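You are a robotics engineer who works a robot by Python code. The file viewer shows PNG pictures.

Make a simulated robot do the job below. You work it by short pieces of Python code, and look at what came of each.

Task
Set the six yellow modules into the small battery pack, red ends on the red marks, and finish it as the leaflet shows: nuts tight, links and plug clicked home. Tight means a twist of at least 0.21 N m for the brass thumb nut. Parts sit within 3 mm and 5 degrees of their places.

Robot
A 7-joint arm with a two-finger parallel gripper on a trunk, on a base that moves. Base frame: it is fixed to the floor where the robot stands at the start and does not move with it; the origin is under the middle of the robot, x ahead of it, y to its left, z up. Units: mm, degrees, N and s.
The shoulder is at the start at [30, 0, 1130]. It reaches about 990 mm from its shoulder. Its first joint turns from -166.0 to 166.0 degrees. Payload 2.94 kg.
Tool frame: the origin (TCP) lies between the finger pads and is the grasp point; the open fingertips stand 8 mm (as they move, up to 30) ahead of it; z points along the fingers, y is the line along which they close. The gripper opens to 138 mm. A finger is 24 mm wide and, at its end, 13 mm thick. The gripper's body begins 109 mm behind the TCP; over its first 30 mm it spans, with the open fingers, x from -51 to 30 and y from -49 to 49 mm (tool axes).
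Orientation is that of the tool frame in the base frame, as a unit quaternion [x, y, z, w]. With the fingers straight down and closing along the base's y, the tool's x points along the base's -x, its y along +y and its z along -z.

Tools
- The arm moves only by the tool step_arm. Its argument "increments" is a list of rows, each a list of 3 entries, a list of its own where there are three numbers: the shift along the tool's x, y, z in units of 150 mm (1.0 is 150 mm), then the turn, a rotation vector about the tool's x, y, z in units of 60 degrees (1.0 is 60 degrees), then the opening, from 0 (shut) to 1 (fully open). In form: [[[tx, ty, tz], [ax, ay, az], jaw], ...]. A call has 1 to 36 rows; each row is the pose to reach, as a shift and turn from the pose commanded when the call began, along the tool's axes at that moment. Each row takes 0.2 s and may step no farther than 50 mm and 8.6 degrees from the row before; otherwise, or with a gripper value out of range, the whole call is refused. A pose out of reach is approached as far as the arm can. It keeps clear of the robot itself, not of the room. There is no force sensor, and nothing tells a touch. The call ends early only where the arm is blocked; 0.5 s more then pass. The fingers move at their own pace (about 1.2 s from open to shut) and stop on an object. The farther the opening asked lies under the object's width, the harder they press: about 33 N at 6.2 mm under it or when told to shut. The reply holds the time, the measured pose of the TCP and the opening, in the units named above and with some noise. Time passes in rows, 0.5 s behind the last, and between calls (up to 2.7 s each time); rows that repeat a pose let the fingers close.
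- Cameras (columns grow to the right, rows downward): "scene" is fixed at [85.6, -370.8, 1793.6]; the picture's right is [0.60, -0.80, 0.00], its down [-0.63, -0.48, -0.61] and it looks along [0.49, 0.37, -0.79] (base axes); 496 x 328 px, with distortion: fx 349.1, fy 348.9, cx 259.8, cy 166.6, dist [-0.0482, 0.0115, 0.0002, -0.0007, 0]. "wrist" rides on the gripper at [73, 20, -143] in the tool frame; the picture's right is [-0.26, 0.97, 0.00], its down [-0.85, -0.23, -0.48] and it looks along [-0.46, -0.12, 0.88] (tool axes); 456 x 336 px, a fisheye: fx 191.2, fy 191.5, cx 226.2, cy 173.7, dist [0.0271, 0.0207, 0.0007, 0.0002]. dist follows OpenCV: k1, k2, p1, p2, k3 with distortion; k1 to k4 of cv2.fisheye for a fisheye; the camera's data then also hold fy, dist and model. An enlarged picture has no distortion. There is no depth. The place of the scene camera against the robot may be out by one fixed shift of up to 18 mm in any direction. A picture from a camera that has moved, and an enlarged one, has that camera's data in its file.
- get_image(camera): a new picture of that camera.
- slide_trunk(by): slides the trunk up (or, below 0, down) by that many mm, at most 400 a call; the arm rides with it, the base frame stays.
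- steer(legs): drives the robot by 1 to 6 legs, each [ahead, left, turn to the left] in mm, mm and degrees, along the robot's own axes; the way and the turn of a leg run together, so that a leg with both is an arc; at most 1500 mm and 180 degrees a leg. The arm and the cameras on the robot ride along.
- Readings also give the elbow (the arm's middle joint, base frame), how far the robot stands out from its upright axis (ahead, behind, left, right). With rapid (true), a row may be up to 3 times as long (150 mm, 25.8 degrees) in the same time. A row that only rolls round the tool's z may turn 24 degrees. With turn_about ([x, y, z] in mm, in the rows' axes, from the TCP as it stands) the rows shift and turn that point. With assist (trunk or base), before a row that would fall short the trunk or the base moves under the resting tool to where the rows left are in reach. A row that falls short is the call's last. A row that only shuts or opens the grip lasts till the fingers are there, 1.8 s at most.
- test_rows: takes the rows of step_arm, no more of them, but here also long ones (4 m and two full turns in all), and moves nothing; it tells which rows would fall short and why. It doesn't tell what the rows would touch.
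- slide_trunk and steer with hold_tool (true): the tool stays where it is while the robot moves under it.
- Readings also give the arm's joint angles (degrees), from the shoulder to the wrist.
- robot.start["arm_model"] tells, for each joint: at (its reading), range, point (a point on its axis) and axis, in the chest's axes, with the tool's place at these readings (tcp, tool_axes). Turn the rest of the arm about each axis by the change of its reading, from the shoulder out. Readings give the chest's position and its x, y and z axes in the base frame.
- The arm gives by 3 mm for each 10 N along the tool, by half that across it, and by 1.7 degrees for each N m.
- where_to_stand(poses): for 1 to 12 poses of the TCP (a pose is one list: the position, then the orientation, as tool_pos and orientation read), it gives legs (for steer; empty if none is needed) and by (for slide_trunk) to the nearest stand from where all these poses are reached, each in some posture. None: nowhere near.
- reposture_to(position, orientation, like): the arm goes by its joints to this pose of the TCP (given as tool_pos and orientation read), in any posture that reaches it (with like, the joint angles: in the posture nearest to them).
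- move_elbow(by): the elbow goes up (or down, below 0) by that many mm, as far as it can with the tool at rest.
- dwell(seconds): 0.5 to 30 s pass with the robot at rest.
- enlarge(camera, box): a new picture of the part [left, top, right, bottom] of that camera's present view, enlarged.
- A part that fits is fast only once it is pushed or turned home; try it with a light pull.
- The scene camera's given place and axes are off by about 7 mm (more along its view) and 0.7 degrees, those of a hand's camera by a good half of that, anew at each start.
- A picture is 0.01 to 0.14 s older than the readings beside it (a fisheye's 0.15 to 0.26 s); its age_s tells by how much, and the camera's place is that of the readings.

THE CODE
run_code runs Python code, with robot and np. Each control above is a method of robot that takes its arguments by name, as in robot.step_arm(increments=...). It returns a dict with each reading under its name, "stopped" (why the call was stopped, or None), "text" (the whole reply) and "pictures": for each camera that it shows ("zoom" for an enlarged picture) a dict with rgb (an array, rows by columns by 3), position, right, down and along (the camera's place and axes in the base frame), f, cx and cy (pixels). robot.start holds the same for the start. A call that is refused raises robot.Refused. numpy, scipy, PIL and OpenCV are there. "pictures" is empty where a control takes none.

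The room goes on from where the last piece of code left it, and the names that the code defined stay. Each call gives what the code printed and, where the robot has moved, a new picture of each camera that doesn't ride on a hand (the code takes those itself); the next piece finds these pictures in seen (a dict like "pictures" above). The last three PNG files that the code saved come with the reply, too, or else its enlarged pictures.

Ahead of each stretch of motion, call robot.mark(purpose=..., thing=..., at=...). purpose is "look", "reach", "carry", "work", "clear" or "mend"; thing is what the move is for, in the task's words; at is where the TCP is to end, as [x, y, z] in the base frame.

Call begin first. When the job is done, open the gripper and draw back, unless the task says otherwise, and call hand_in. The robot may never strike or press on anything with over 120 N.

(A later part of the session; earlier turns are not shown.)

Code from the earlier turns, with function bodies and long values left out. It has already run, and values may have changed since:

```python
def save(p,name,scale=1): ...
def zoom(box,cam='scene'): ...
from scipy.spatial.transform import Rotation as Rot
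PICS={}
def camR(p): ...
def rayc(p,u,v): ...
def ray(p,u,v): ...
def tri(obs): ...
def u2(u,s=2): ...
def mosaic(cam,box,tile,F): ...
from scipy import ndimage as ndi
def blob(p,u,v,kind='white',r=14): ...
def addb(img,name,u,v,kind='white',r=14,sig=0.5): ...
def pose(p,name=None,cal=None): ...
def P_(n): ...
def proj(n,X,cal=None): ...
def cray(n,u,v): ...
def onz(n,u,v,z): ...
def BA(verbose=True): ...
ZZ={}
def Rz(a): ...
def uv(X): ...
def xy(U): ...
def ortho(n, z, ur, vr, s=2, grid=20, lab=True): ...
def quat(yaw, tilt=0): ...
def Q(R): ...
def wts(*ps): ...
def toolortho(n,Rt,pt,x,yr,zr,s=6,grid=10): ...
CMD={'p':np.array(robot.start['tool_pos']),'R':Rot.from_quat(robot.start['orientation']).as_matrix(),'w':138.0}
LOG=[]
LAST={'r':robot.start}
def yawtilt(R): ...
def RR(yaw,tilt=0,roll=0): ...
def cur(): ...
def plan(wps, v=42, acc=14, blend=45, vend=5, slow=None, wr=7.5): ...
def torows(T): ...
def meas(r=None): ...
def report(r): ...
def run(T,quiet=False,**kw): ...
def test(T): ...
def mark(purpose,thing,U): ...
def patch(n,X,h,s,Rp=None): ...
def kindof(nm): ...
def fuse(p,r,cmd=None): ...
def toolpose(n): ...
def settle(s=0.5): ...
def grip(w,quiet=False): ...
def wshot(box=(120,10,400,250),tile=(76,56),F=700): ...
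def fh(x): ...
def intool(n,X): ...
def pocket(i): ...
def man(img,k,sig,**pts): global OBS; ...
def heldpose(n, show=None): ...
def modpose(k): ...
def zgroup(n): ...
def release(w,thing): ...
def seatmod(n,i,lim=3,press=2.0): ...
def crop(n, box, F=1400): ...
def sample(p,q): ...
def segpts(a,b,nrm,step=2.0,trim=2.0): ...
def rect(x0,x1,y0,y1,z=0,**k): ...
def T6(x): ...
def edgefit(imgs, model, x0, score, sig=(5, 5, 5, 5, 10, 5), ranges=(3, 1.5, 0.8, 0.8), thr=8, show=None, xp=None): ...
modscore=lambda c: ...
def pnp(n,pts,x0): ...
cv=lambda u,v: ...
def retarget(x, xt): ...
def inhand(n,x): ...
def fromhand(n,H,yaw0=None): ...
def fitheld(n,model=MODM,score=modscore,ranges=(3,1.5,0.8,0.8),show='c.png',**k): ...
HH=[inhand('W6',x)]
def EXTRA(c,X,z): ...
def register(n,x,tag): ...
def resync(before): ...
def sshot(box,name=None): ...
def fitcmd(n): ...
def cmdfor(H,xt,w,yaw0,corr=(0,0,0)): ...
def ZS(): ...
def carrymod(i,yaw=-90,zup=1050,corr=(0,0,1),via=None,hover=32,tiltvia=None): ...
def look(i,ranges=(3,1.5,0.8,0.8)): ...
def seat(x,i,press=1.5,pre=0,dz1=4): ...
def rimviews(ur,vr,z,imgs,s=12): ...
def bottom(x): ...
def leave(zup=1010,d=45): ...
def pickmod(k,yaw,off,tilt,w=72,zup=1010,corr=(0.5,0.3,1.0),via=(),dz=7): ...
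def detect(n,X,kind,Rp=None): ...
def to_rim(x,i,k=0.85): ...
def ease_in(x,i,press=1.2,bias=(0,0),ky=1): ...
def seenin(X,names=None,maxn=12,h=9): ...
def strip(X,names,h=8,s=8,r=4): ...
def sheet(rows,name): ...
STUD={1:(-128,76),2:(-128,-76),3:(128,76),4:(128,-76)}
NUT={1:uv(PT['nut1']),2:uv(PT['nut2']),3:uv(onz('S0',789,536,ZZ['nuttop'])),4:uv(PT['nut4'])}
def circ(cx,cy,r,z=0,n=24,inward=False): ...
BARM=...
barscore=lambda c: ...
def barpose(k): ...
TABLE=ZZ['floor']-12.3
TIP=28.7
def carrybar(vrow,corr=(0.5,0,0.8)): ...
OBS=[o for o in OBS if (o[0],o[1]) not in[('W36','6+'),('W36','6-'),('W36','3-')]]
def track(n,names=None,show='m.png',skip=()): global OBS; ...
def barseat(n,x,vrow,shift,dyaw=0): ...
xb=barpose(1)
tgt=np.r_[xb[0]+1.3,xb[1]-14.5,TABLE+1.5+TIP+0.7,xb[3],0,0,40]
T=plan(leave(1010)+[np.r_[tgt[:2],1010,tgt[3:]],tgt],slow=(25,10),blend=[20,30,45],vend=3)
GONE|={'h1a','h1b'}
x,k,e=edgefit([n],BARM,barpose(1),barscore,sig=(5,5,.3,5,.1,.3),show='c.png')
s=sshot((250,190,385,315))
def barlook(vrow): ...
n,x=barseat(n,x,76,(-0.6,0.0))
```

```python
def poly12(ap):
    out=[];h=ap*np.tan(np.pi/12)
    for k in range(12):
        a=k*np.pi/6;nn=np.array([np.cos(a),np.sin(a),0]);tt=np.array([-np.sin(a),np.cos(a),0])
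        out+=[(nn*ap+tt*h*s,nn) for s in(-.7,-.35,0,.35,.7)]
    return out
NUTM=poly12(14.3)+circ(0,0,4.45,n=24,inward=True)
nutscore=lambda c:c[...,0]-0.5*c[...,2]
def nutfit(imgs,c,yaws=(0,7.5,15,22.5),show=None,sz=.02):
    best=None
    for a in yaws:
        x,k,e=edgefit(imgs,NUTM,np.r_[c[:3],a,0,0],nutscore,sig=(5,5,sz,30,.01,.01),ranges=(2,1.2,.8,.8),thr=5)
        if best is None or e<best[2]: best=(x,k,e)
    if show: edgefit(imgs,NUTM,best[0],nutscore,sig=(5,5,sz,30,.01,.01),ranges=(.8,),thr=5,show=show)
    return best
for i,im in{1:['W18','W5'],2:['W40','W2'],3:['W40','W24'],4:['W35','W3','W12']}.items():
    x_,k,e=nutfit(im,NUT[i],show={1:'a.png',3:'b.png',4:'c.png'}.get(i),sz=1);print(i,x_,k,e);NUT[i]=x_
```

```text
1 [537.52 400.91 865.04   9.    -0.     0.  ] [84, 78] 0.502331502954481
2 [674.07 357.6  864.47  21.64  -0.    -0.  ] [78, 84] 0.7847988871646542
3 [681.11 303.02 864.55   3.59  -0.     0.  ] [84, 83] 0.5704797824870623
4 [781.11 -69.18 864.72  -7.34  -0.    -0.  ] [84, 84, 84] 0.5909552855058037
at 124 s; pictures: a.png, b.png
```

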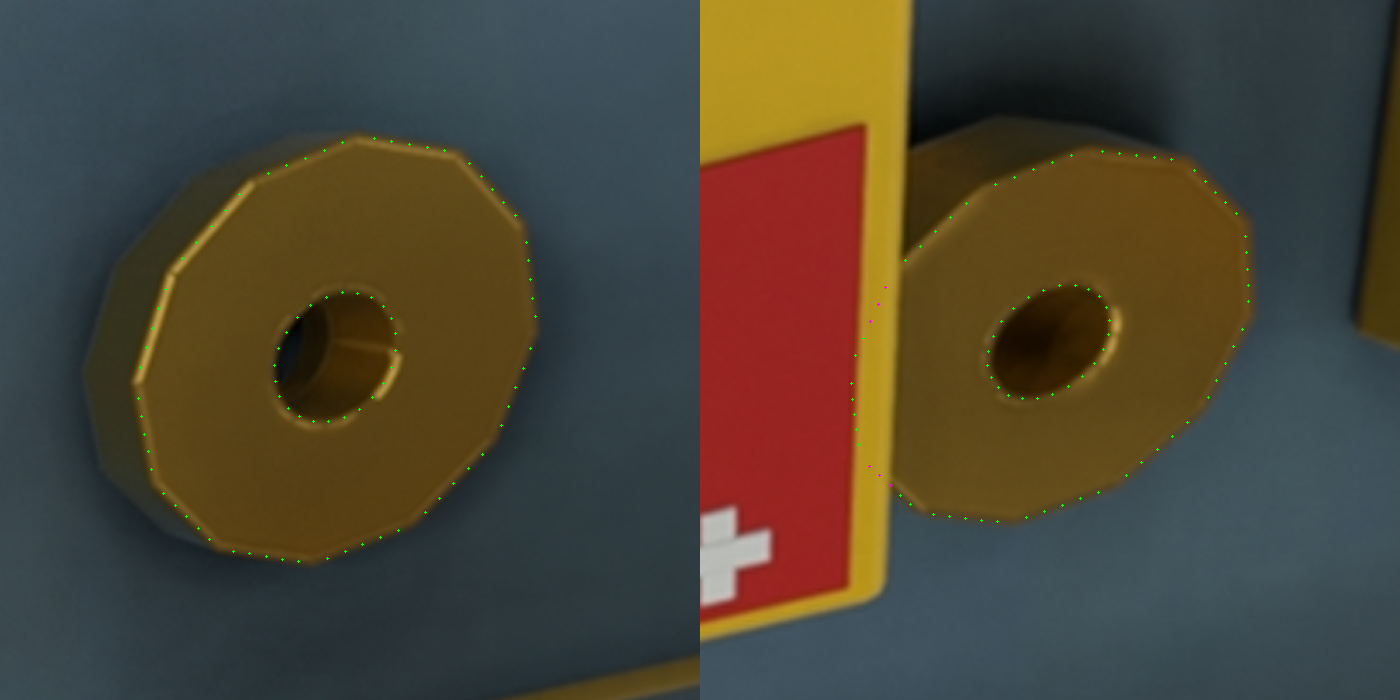

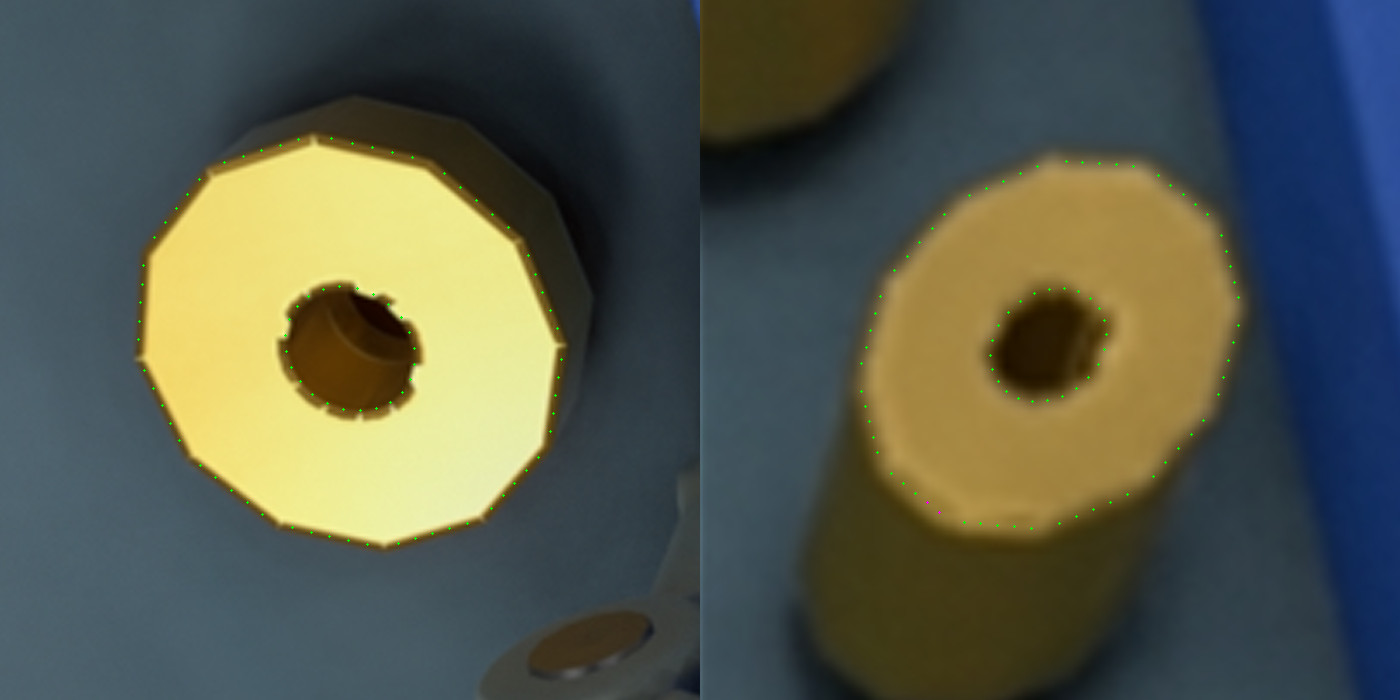

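```python
def reachnut(i,yaw,corr=(0.8,-0.5,0.5),w=46,lv=None,zup=1005):
    c=NUT[i];yaw=yaw+((c[3]-yaw+15)%30-15)
    tgt=np.r_[c[0]+corr[0],c[1]+corr[1],TABLE+2.8+TIP+corr[2],yaw,0,0,w]
    T=plan((lv if lv is not None else leave(zup))+[np.r_[tgt[:2],zup,tgt[3:]],tgt],slow=(25,10),blend=[20,30,45],vend=3);test(T)
    mark('reach','brass thumb nut',tgt);run(T,quiet=True);report(settle())
    n=wshot((110,10,390,240));track(n,show=None);BA(False) if any(o[0]==n for o in OBS) else None
    x,k,e=nutfit([n],c,yaws=(c[3],),show='c.png');H=inhand(n,x);print(n,'fit-cmd',fitcmd(n),'nut',x,k,e,'map',c,'in hand',H[1]);save(PICS[n],'a.png',.5);return n,x,H
release(40,'blue bar')
n,x,H=reachnut(4,55)
```

```text
15 every row is in reach
t 128.3 meas [782.4  -68.3  880.2   52.77  -0.03  -0.11  45.4 ] meas-cmd [ 0.49  1.39 -0.52  0.11 -0.03 -0.11] J [30.7, 64.6, 10.5, 48.1, -10.3, 68.0, -74.7] 
W46 fit-cmd [-0.51  1.24 -0.59  0.06 -0.17  0.08] nut [781.04 -69.25 864.72  -7.42  -0.     0.  ] [84] 0.2541320749490315 map [781.11 -69.18 864.72  -7.34  -0.    -0.  ] in hand [ 0.82 -0.22 15.4 ]
at 128 s; pictures: scene, c.png, a.png
```

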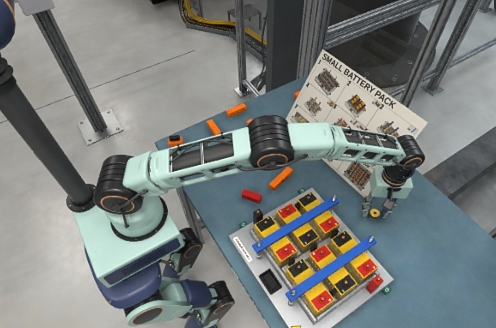

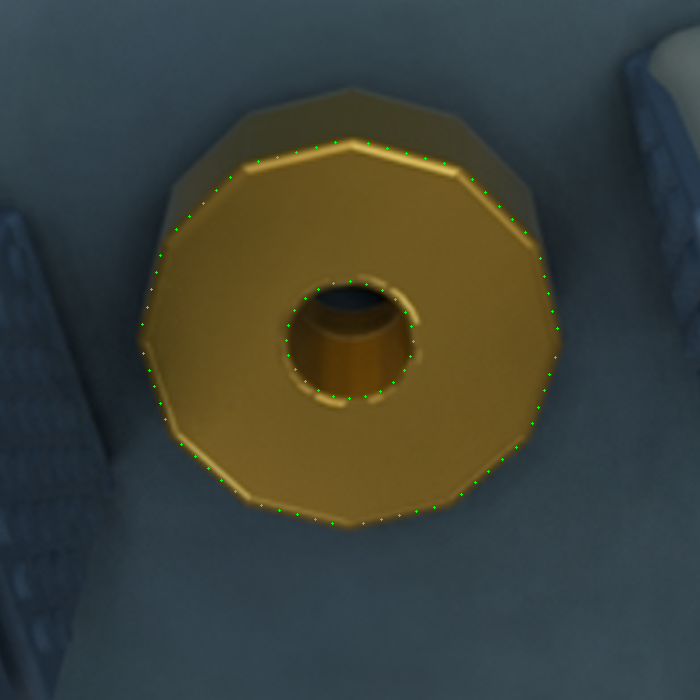

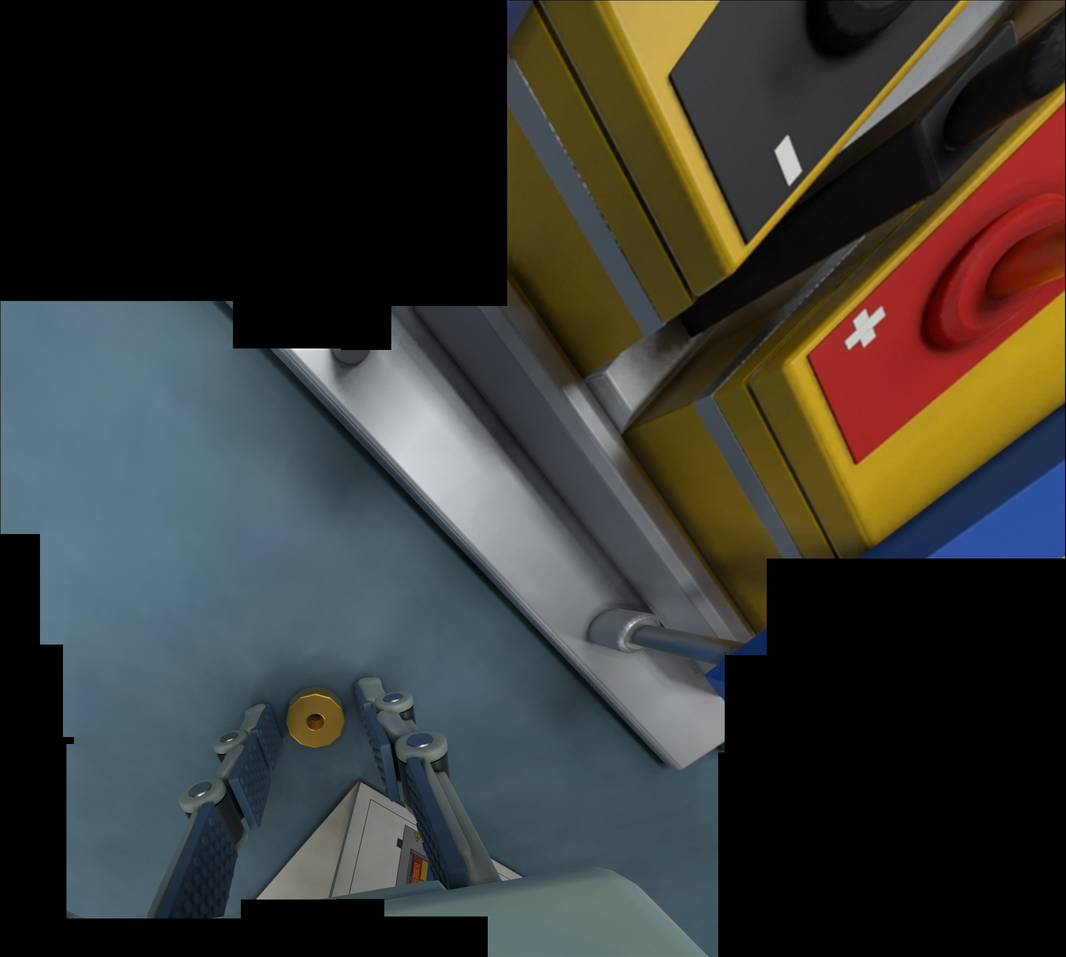

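```python
def stud(i): return np.r_[pocket(STUD[i])[:2],ZZ['studtop']+.5]
def nutlook(i,box=(110,10,390,240)):
    n=wshot(box);track(n,show='b.png');BA(False);save(PICS[n],'a.png',.5)
    x0=fromhand(n,HH[0]);x,k,e=edgefit([n],NUTM,x0,nutscore,sig=(5,5,.02,30,.01,.01),ranges=(2,1.2,.8,.8),thr=5,show='c.png')
    R,t=T6(x);H=inhand(n,x)
    print(n,'fit-cmd',fitcmd(n),'nut',x,k,round(e,2),'moved in hand',H[1]-HH[0][1],Rot.from_matrix(H[0]@HH[0][0].T).as_rotvec(degrees=True),'bottom-stud',uv(R@[0,0,-16]+t)-stud(i));return n,x
def takenut(n,x,i,yaw,corr=(0.5,0,0.8)):
    grip(20);n=wshot((160,120,260,230));x,k,e=nutfit([n],x,yaws=(x[3],));HH[0]=inhand(n,x);print('in hand',HH[0][1],k,e)
    c=cur();tgt=np.r_[stud(i)+[0,0,3.5+16]-uv(RR(yaw)@HH[0][1])+corr,yaw,0,0,20];zup=1015
    T=plan([np.r_[c[:2],zup,c[3:]],np.r_[tgt[:2],zup,tgt[3:]],tgt],slow=(12,7),blend=[25,18],vend=3);test(T)
    mark('carry','brass thumb nut',tgt[:3]-[0,0,10]);run(T,quiet=True);report(settle());return nutlook(i)
n,x=takenut(n,x,4,120)
```

```text
t 129.0 meas [782.4  -68.3  880.3   52.77  -0.03  -0.11  30.  ] meas-cmd [ 0.49  1.39 -0.42  0.11 -0.03 -0.11] J [30.7, 64.6, 10.5, 48.1, -10.3, 68.0, -74.7] 
in hand [ 0.86 -0.02 15.54] [83] 0.3004637183748171
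16 every row is in reach
t 133.1 meas [ 665.69 -144.87  995.8   120.03    0.25    0.06   30.  ] meas-cmd [ 0.28 -0.81  1.48  0.03  0.25  0.06] J [50.3, 46.8, 23.2, 66.0, -17.6, 70.6, -147.6] 
W48 fit-cmd [ 0.09 -1.05  0.28 -0.07  0.11 -0.04] nut [ 666.08 -145.9   979.06   59.16   -0.23    0.17] [82] 0.23 moved in hand [ 0.15 -0.08  0.  ] [0.   0.   0.39] bottom-stud [ 0.71 -1.11  4.53]
at 133 s; pictures: scene, b.png, a.png, c.png
```

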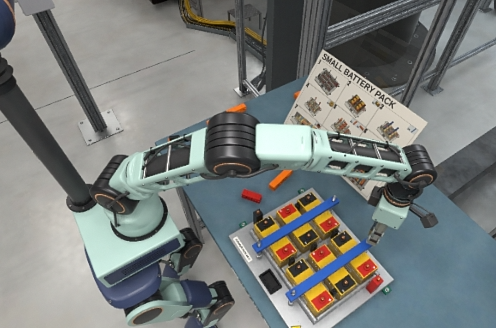

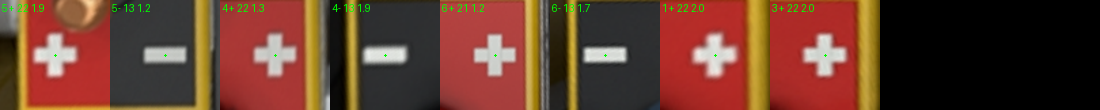

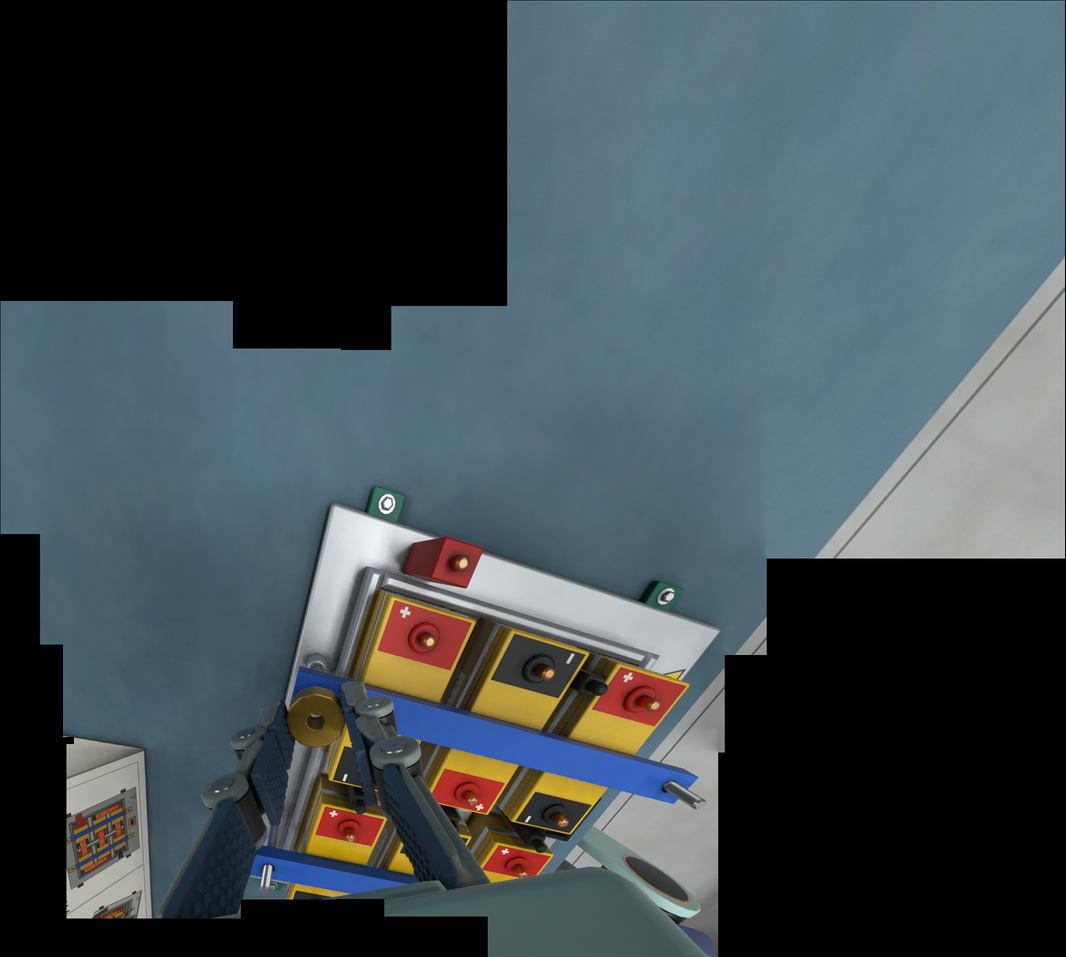

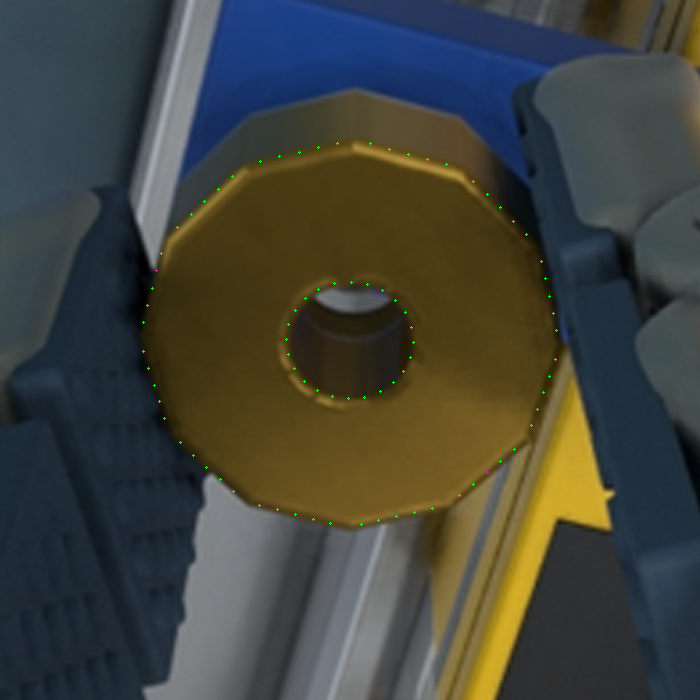

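```python
q=cur();q1=q.copy();q1[:3]+=[-0.5,0.7,-2];q2=q1.copy();q2[2]=q[2]-4.5-5.5
run(np.vstack([plan([q1],v=3,acc=3,vend=2),np.linspace(q1,q2,5)[1:]]),quiet=True);report(settle());n,x=nutlook(4,(150,100,330,240))
```

```text
t 134.9 meas [ 666.05 -142.93  984.6   120.03    0.25    0.06   30.  ] meas-cmd [1.14 0.43 0.28 0.03 0.25 0.06] J [50.3, 47.1, 23.0, 67.2, -17.8, 69.2, -147.3] 
W49 fit-cmd [ 0.47 -0.09 -0.1  -0.07  0.17  0.01] nut [ 665.87 -144.2   968.68   59.23   -0.22    0.25] [82] 0.23 moved in hand [ 0.08 -0.03  0.  ] [0.   0.   0.32] bottom-stud [ 0.41  0.58 -5.86]
at 135 s; pictures: scene, b.png, a.png, c.png
```

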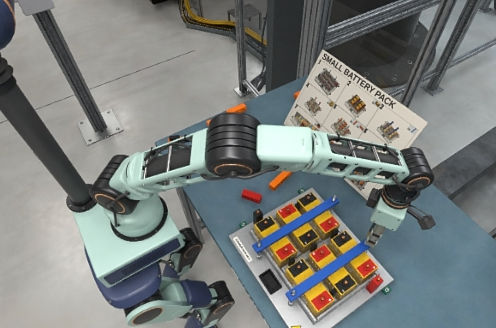

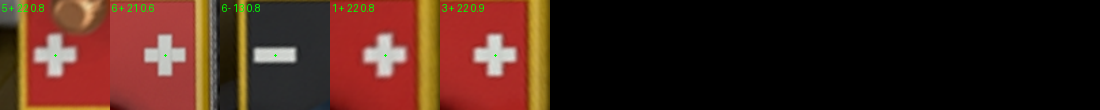

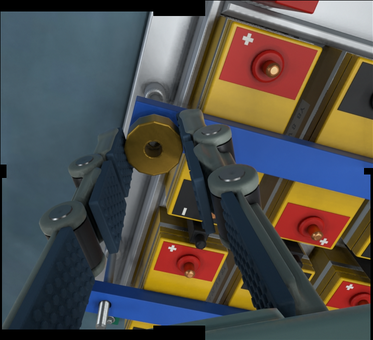

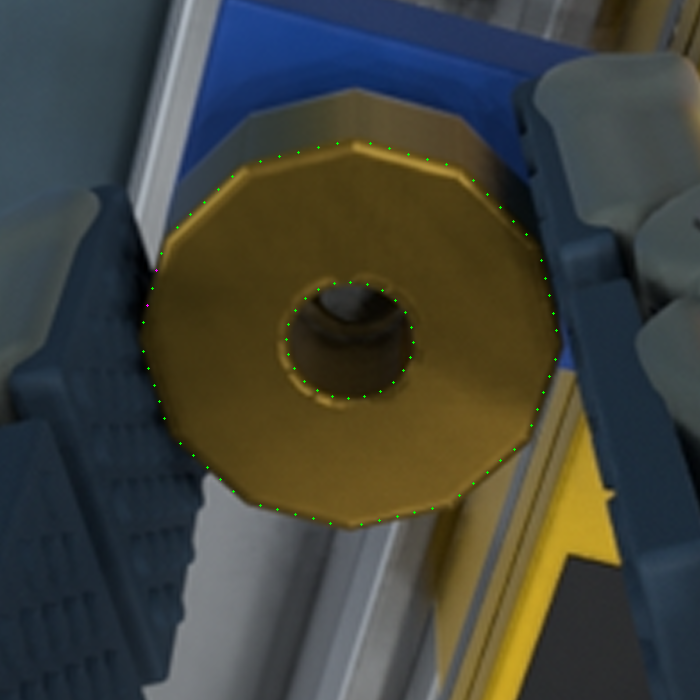

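```python
q=cur();q2=q.copy();q2[:3]+=[-0.2,-0.2,-6]
run(np.linspace(q,q2,4)[1:],quiet=True);report(settle());n,x=nutlook(4,(150,100,330,240))
```

```text
t 136.3 meas [ 664.88 -142.93  978.    120.03    0.25    0.06   30.  ] meas-cmd [ 0.17  0.63 -0.32  0.03  0.25  0.06] J [50.3, 47.4, 22.9, 67.7, -17.9, 68.4, -147.2] 
W50 fit-cmd [ 0.15  0.25 -0.38 -0.08  0.11  0.03] nut [ 665.34 -144.09  962.4    59.27   -0.17    0.21] [83] 0.22 moved in hand [ 0.09 -0.01  0.  ] [0.   0.   0.27] bottom-stud [ -0.13   0.64 -12.15]
at 136 s; pictures: scene, b.png, a.png, c.png
```

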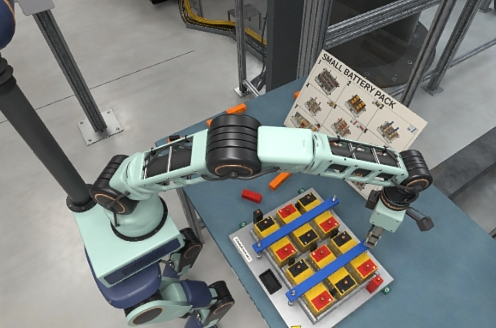

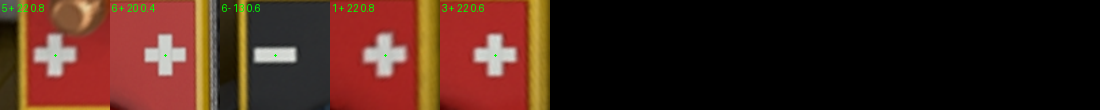

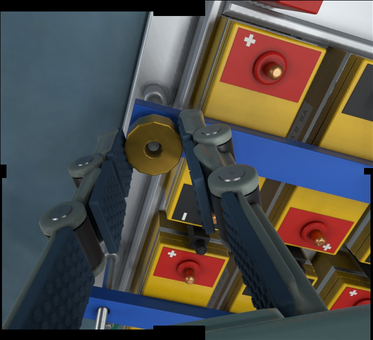

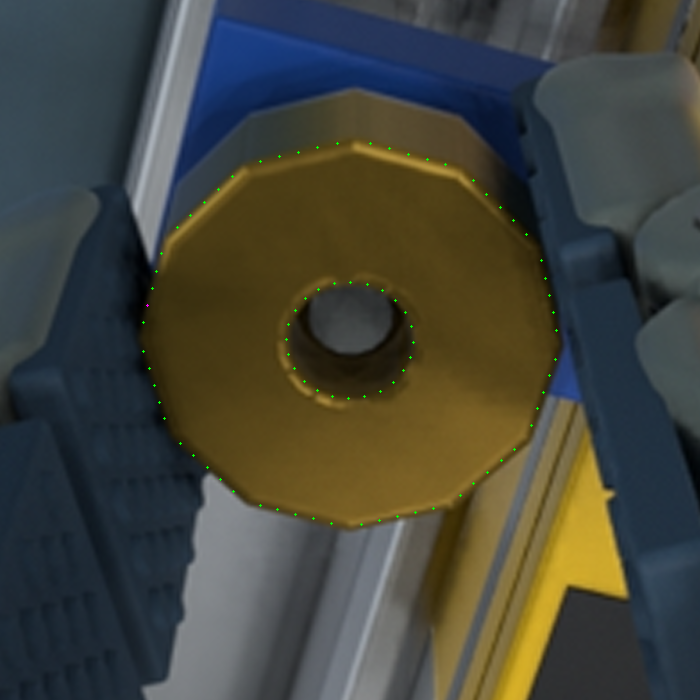

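```python
q=cur();q2=q.copy();q2[:3]+=[0,-0.1,-7.5]
run(np.linspace(q,q2,4)[1:],quiet=True);report(settle());n,x=nutlook(4,(150,100,330,240))
```

```text
t 137.5 meas [ 665.45 -143.9   974.1   120.03    0.09    0.07   30.  ] meas-cmd [ 0.74 -0.23  3.28  0.03  0.09  0.07] J [50.3, 47.8, 22.8, 67.8, -18.0, 67.8, -147.1] 
W51 fit-cmd [ 0.37 -0.19  2.93 -0.07  0.05 -0.07] nut [ 665.62 -144.81  958.21   59.27   -0.22    0.1 ] [83] 0.24 moved in hand [0.25 0.06 0.  ] [-0.    0.    0.28] bottom-stud [  0.2   -0.09 -16.35]
at 138 s; pictures: scene, b.png, a.png, c.png
```

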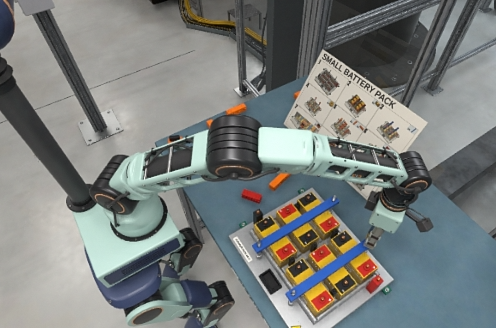

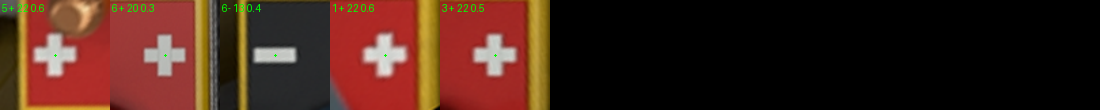

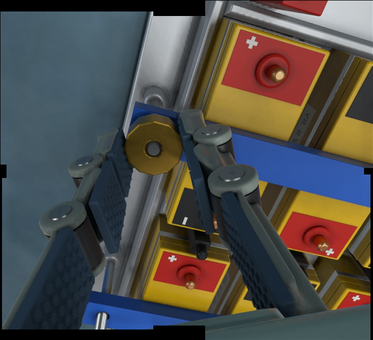

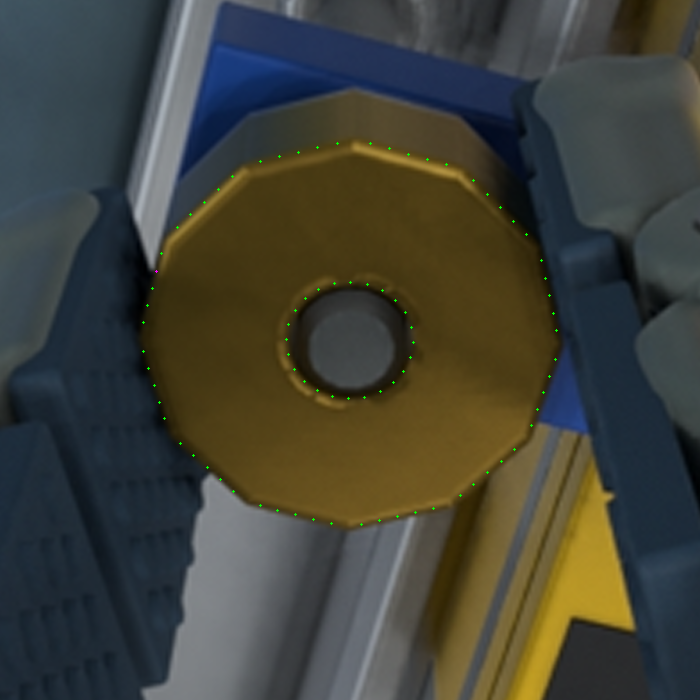

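```python
def rollprof(total,vmax=22,acc=8,vend=5):
    L=abs(total);g=np.linspace(0,L,500);vv=np.minimum(vmax,np.minimum(np.sqrt(25+2*acc*g),np.sqrt(vend**2+2*acc*(L-g))))
    t=np.r_[0,np.cumsum(np.diff(g)/((vv[1:]+vv[:-1])/2))];k=int(np.ceil(t[-1]));return np.sign(total)*np.interp(np.arange(1,k+1)*t[-1]/k,t,g)
def roll(total,e=(0,0),dz=0,prof=None,quiet=False,**kw):
    # total>0: clockwise from above, about the point e of the tool; dz: sink on the way
    A=rollprof(total,**kw) if prof is None else np.array(prof,float);q=cur();E=np.array([e[0],e[1],0.])
    rows=[[[0,0,float(dz*a/A[-1]/150)],[0,0,float(a/60)],float(q[6]/138)] for a in A]
    r=robot.step_arm(increments=rows,**({'turn_about':E.tolist()} if np.any(E) else {}));LAST['r']=r
    R2=CMD['R']@Rot.from_euler('z',A[-1],degrees=True).as_matrix();p2=CMD['p']+CMD['R']@(E+[0,0,dz])-R2@E
    ee=yawtilt(R2);ee[0]+=360*np.round((q[3]-A[-1]-ee[0])/360);CMD.update(p=p2,R=R2,e=ee);LOG.append((cur(),{k:v for k,v in r.items() if k!='pictures'}))
    if r['stopped']: print(r['text']);report(r);raise RuntimeError('stopped')
    if not quiet: report(r)
q=cur();test([np.r_[q[:3],q[3]-a,q[4:]] for a in rollprof(300)])
mark('work','brass thumb nut',q)
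roll(300,e=(0.7,0));report(settle());n,x=nutlook(4)
```

```text
16 every row is in reach
t 141.1 meas [ 664.25 -145.29  971.8  -179.81   -0.23   -0.04   30.  ] meas-cmd [-0.11 -1.02  0.98  0.19 -0.23 -0.04] J [17.2, 51.4, -39.0, 68.2, 31.6, 70.6, 124.7] 
t 141.6 meas [ 664.25 -145.29  971.8  -179.92   -0.21   -0.15   30.  ] meas-cmd [-0.11 -1.02  0.98  0.08 -0.21 -0.15] J [17.2, 51.4, -39.0, 68.2, 31.6, 70.5, 124.7] 
W52 fit-cmd [ 0.07 -0.44  1.52  0.08 -0.15 -0.09] nut [ 665.61 -144.54  956.8   120.2    -0.15   -0.08] [83] 0.58 moved in hand [ 0.29 -0.13  0.  ] [ 0.   -0.   -0.51] bottom-stud [  0.2    0.18 -17.75]
at 142 s; pictures: scene, b.png, a.png, c.png
```

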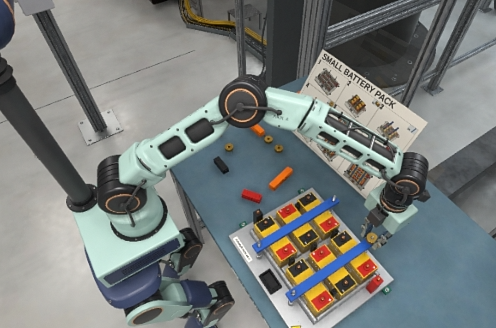

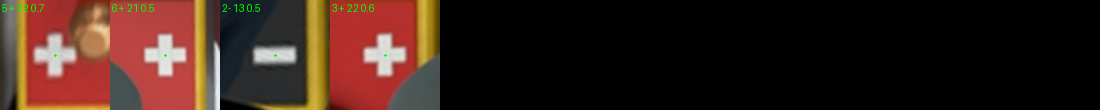

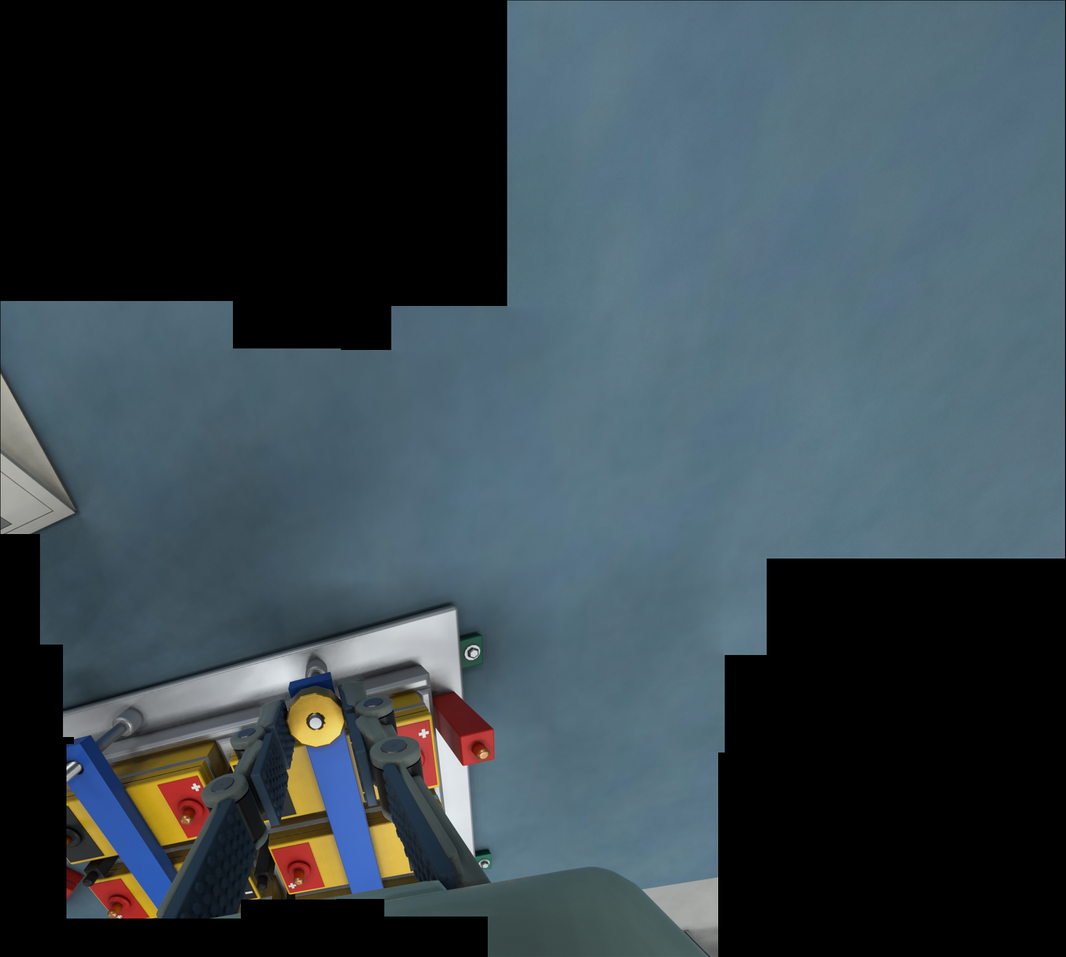

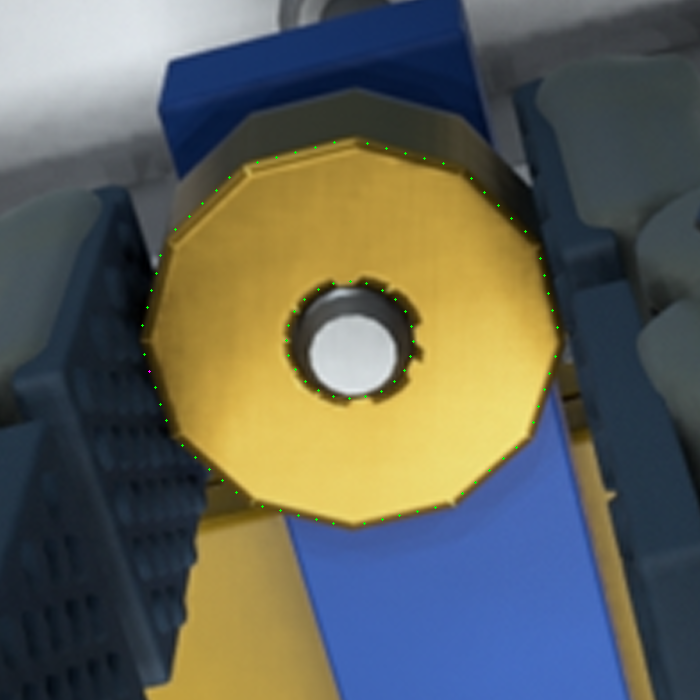

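```python
def regrip(back,e=(0.7,0),w=20):
    grip(41,quiet=True);roll(-back,e=e,vmax=23.5,acc=10,vend=8,quiet=True);grip(w)
regrip(320)
try: roll(340,e=(0.7,0),dz=1.4)
except robot.Refused as ex: print('refused',ex);roll(340,e=(0.7,0))
report(settle());n,x=nutlook(4,(150,100,330,240))
```

```text
t 146.3 meas [ 664.24 -143.8   969.1   140.14    0.06   -0.1    29.7 ] meas-cmd [-0.28  0.02 -1.72  0.14  0.06 -0.1 ] J [53.0, 48.8, 27.7, 68.3, -22.0, 68.0, -165.1] 
t 150.8 meas [ 665.22 -143.55  968.4  -199.88    0.04   -0.11   29.7 ] meas-cmd [ 0.81  0.48 -1.02  0.12  0.04 -0.11] J [15.7, 52.7, -42.2, 68.1, 34.4, 71.4, 143.3] 
t 151.3 meas [ 665.22 -143.55  968.4  -199.88    0.04   -0.11   29.7 ] meas-cmd [ 0.81  0.48 -1.02  0.12  0.04 -0.11] J [15.7, 52.7, -42.2, 68.2, 34.4, 71.4, 143.3] 
W53 fit-cmd [ 0.48 -0.27 -0.99  0.15  0.16  0.03] nut [ 664.71 -144.04  952.89  109.23   -0.19    0.24] [82] 0.74 moved in hand [-1.07 -0.18  0.  ] [-0.03  0.   -9.46] bottom-stud [ -0.82   0.64 -21.68]
at 151 s; pictures: scene, b.png, a.png, c.png
```

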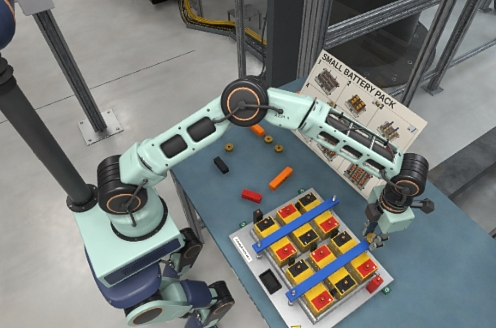

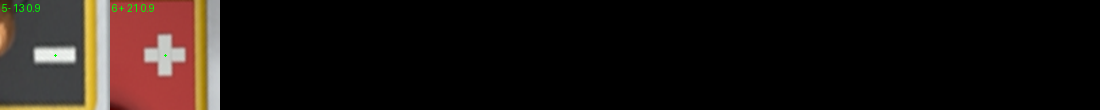

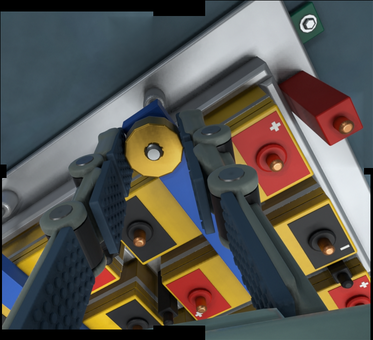

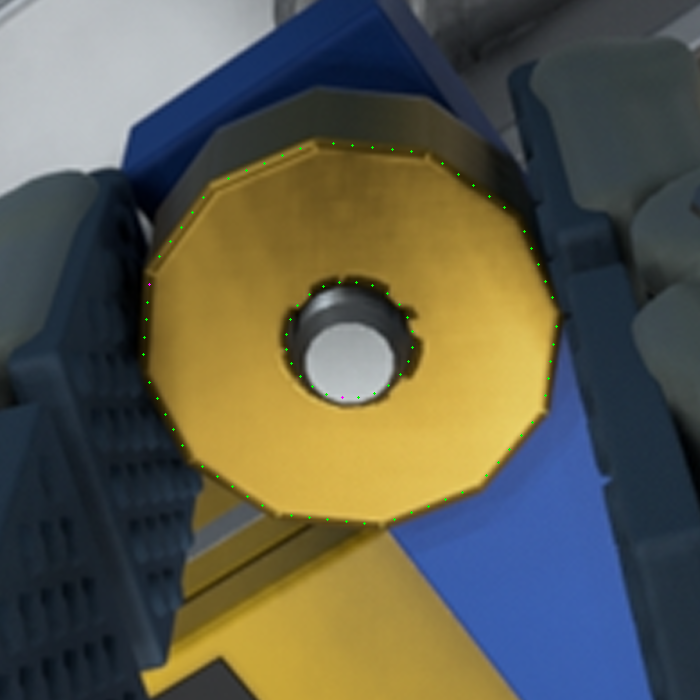

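```python
STUDM=circ(0,0,3.0,n=24)
def studgap(n,i,a0,z0,show='c.png'):
    st=stud(i);best=None
    for sg in(1,-1):
        xs,k,e=edgefit([n],STUDM,np.r_[st,0,0,0],lambda c:sg*c[...,2],sig=(5,5,.001,.01,.01,.01),ranges=(1.0,.6,.5),thr=4)
        sc=(k[0]>=20,-e)
        if best is None or sc>best[0]: best=(sc,xs,k,e)
    xs=best[1];res=None
    for z in(z0-1.5,z0,z0+1.5):
        r=edgefit([n],poly12(14.25),np.r_[xs[:2],z,a0,0,0],nutscore,sig=(.003,.003,10,30,.003,.003),ranges=(1.5,1,.8,.8),thr=5,show=show)
        if res is None or r[2]<res[2]: res=r
    print('stud top',xs[:3]-st,best[2],round(best[3],2),'| nut top z %.2f proud %.2f yaw %.2f'%(res[0][2],st[2]-res[0][2],res[0][3]),res[1],round(res[2],2));return res[0]
for nn,a,z in(('W51',59.3,958),('W52',120.2,956.8),('W53',109.2,955)): xn=studgap(nn,4,a,z)
def twist(i,x,turned,box=(130,70,350,240)):
    report(settle());n=wshot(box);track(n,show=None);BA(False);print(n,'fit-cmd',fitcmd(n),sum(o[0]==n for o in OBS),'marks');save(PICS[n],'a.png',.7)
    a=x[3]-turned;y=studgap(n,i,a,x[2]-min(1.5,turned/360*1.6));print('nut lags the hand by %.1f (mod 30)'%((y[3]-a+15)%30-15));return n,y
regrip(340);roll(340,e=(0.7,0),dz=1.4,quiet=True)
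n,xn=twist(4,xn,340)
```

```text
stud top [0.   0.27 0.  ] [24] 0.14 | nut top z 957.11 proud 1.46 yaw 59.75 [59] 0.47
stud top [-0.15  0.01  0.  ] [24] 0.06 | nut top z 956.29 proud 2.28 yaw 117.24 [60] 0.61
stud top [-0.01  0.1  -0.  ] [24] 0.08 | nut top z 954.50 proud 4.07 yaw 109.21 [59] 0.67
t 157.0 meas [ 663.86 -144.79  969.4   140.3     0.16   -0.04   28.8 ] meas-cmd [-0.67 -0.97 -0.02  0.3   0.16 -0.04] J [53.1, 49.0, 28.2, 68.2, -22.7, 68.1, -164.8] 
t 161.5 meas [ 664.33 -144.62  967.3  -200.35    0.22    0.08   27.6 ] meas-cmd [-0.08 -0.59 -0.72 -0.35  0.22  0.08] J [15.5, 52.7, -42.1, 68.5, 34.2, 70.9, 143.8] 
W54 fit-cmd [ 0.01 -0.25 -1.06 -0.3   0.12  0.16] 3 marks
stud top [-0.06 -0.11 -0.  ] [24] 0.07 | nut top z 953.83 proud 4.74 yaw -227.32 [59] 0.71
nut lags the hand by 3.5 (mod 30)
at 161 s; pictures: scene, a.png, c.png
```

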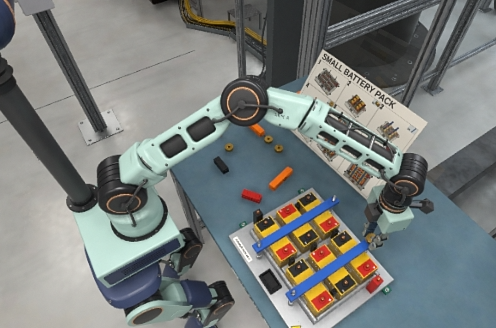

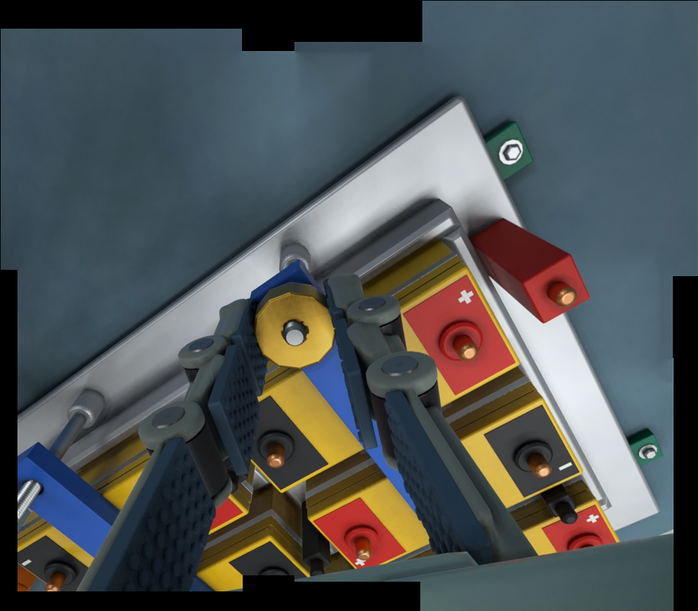

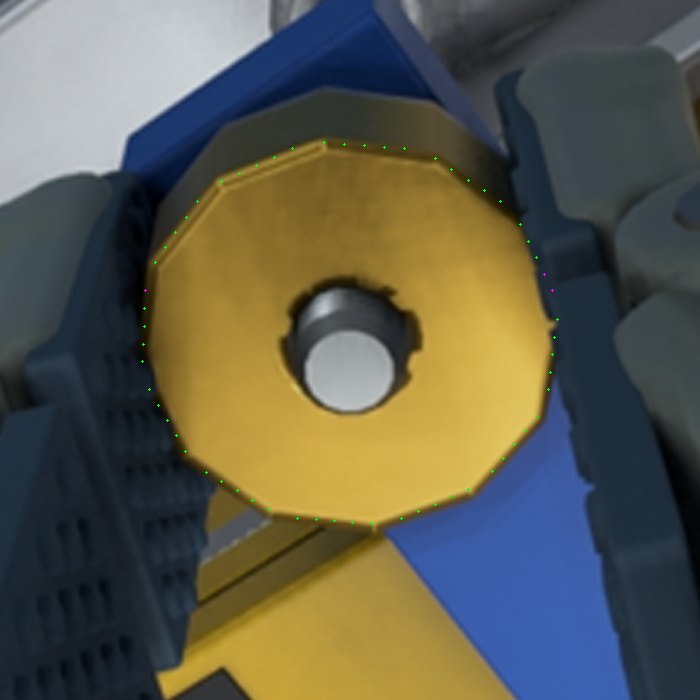

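```python
roll(15,e=(0.7,0),prof=[4,8,12,15],quiet=True)
n,xn=twist(4,xn,15)
s=sshot((340,215,395,255));save(PICS[s],'b.png',2)
```

```text
t 163.1 meas [ 664.45 -144.36  967.2  -214.88    0.05    0.15   27.6 ] meas-cmd [-0.04 -0.5  -0.82  0.12  0.05  0.15] J [14.4, 53.6, -44.7, 68.4, 36.4, 71.7, 157.4] 
W55 fit-cmd [ 0.08 -0.18 -0.63  0.02  0.06  0.07] 3 marks
stud top [-0.14  0.09 -0.  ] [24] 0.06 | nut top z 953.48 proud 5.09 yaw -237.65 [58] 0.76
nut lags the hand by 4.7 (mod 30)
at 163 s; pictures: scene, a.png, c.png, b.png
```

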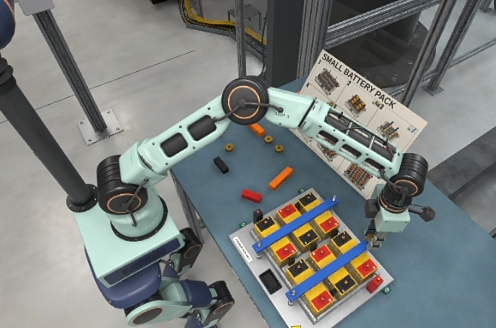

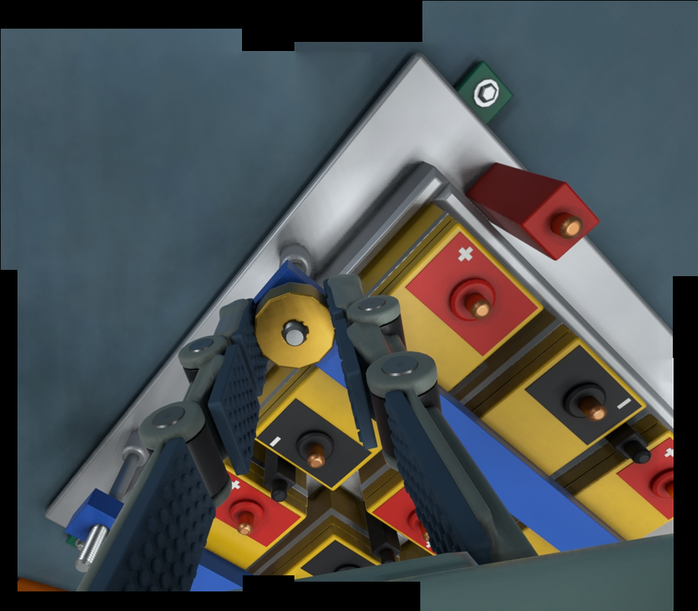

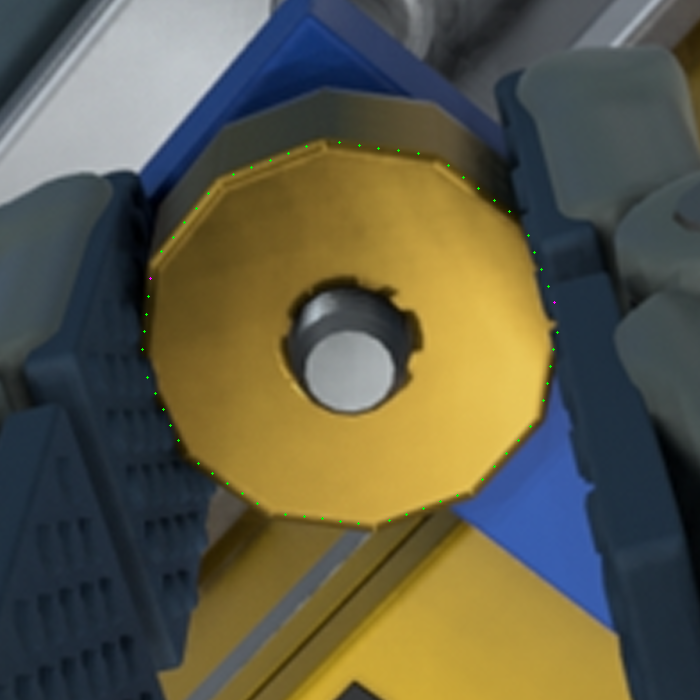

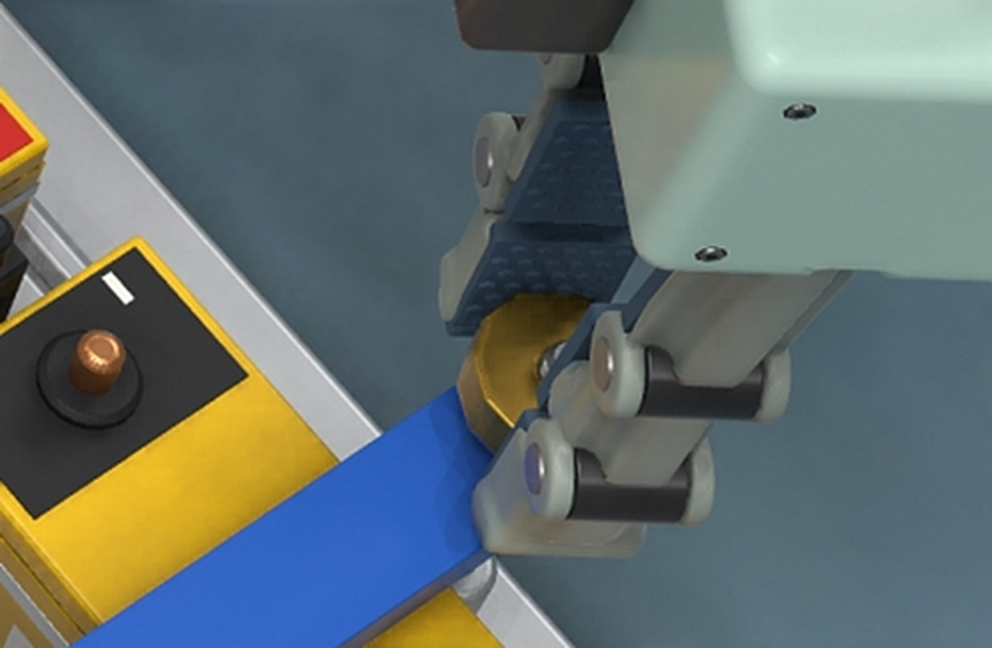

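```python
def nutcrop(n,F=1700): return crop(n,(-.17,-.17,.17,.12),F)
def nutang(n):
    # angle of the twelve-sided outline in the hand, from its radius profile
    Rt,pt=toolpose(n);c=xy(np.r_[stud(CUR[0])[:2],CUR[1]]);th=np.radians(np.arange(0,360,1.0));rr=np.arange(12.8,15.8,0.05)
    X=c+(np.cos(th)[:,None,None]*Rt[:,0]+np.sin(th)[:,None,None]*Rt[:,1])*rr[None,:,None]
    s=sample(PICS[n],proj(n,X));s=s[...,0]-.5*s[...,2];g=np.abs(ndi.gaussian_filter1d(s,2,axis=1,order=1));g/=g.max(1,keepdims=True)+1e-6
    best=(-1,)
    for a in np.arange(0,30,.5):
        d=(np.degrees(th)-a+15)%30-15
        for ap in(13.9,14.1,14.3,14.5):
            for ex in np.arange(-.6,.61,.2):
                for ey in np.arange(-.4,.41,.2):
                    r=ap/np.cos(np.radians(d))+ex*np.cos(th)+ey*np.sin(th);v=g[np.arange(360),np.clip(np.round((r-rr[0])/.05).astype(int),0,len(rr)-1)].mean()
                    if v>best[0]: best=(v,a,ap,ex,ey)
    return np.round(best,2)
CUR=[4,953.5]
for nn in('W53','W54','W55'): print(nn,nutang(nn))
def twist(prev=None,box=(130,70,350,240)):
    report(settle());n=wshot(box);track(n,show=None);BA(False);print(n,'fit-cmd',fitcmd(n),sum(o[0]==n for o in OBS),'marks','nut angle in hand',nutang(n))
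    save(np.hstack([nutcrop(k) for k in (prev or [])+[n]]),'c.png');return n
grip(41,quiet=True);roll(-210,e=(0.7,0),dz=-1.0,vmax=23.5,acc=10,vend=8,quiet=True);grip(20)
n0=twist()
roll(45,e=(0.7,0),vmax=12,quiet=True);n1=twist([n0])
```

```text
W53 [ 0.74 20.   14.3  -0.4  -0.4 ]
W54 [ 0.77 23.   13.9  -0.4   0.2 ]
W55 [ 0.72 22.   14.3   0.   -0.2 ]
t 167.0 meas [ 665.34 -144.79  969.5    -4.6    -0.2    -0.16   29.7 ] meas-cmd [-0.42 -0.45  0.48  0.4  -0.2  -0.16] J [36.8, 46.3, -1.5, 68.0, 0.9, 65.9, -33.2] 
t 167.5 meas [ 665.34 -144.79  969.5    -4.6    -0.2    -0.16   29.7 ] meas-cmd [-0.42 -0.45  0.48  0.4  -0.2  -0.16] J [36.8, 46.3, -1.5, 68.0, 0.9, 65.8, -33.2] 
W57 fit-cmd [-0.59 -0.29 -0.17  0.3  -0.28 -0.21] 3 marks nut angle in hand [ 0.89 23.5  14.5  -0.4  -0.2 ]
t 169.4 meas [ 665.4  -144.66  969.3   -50.     -0.19   -0.13   29.7 ] meas-cmd [-0.11  0.15  0.28 -0.   -0.19 -0.13] J [31.6, 46.8, -11.0, 67.9, 8.7, 66.2, 7.6] 
W58 fit-cmd [-0.37  0.39 -0.42 -0.11 -0.04 -0.06] 2 marks nut angle in hand [ 0.85 23.5  14.5  -0.4  -0.2 ]
at 169 s; pictures: scene, c.png
```

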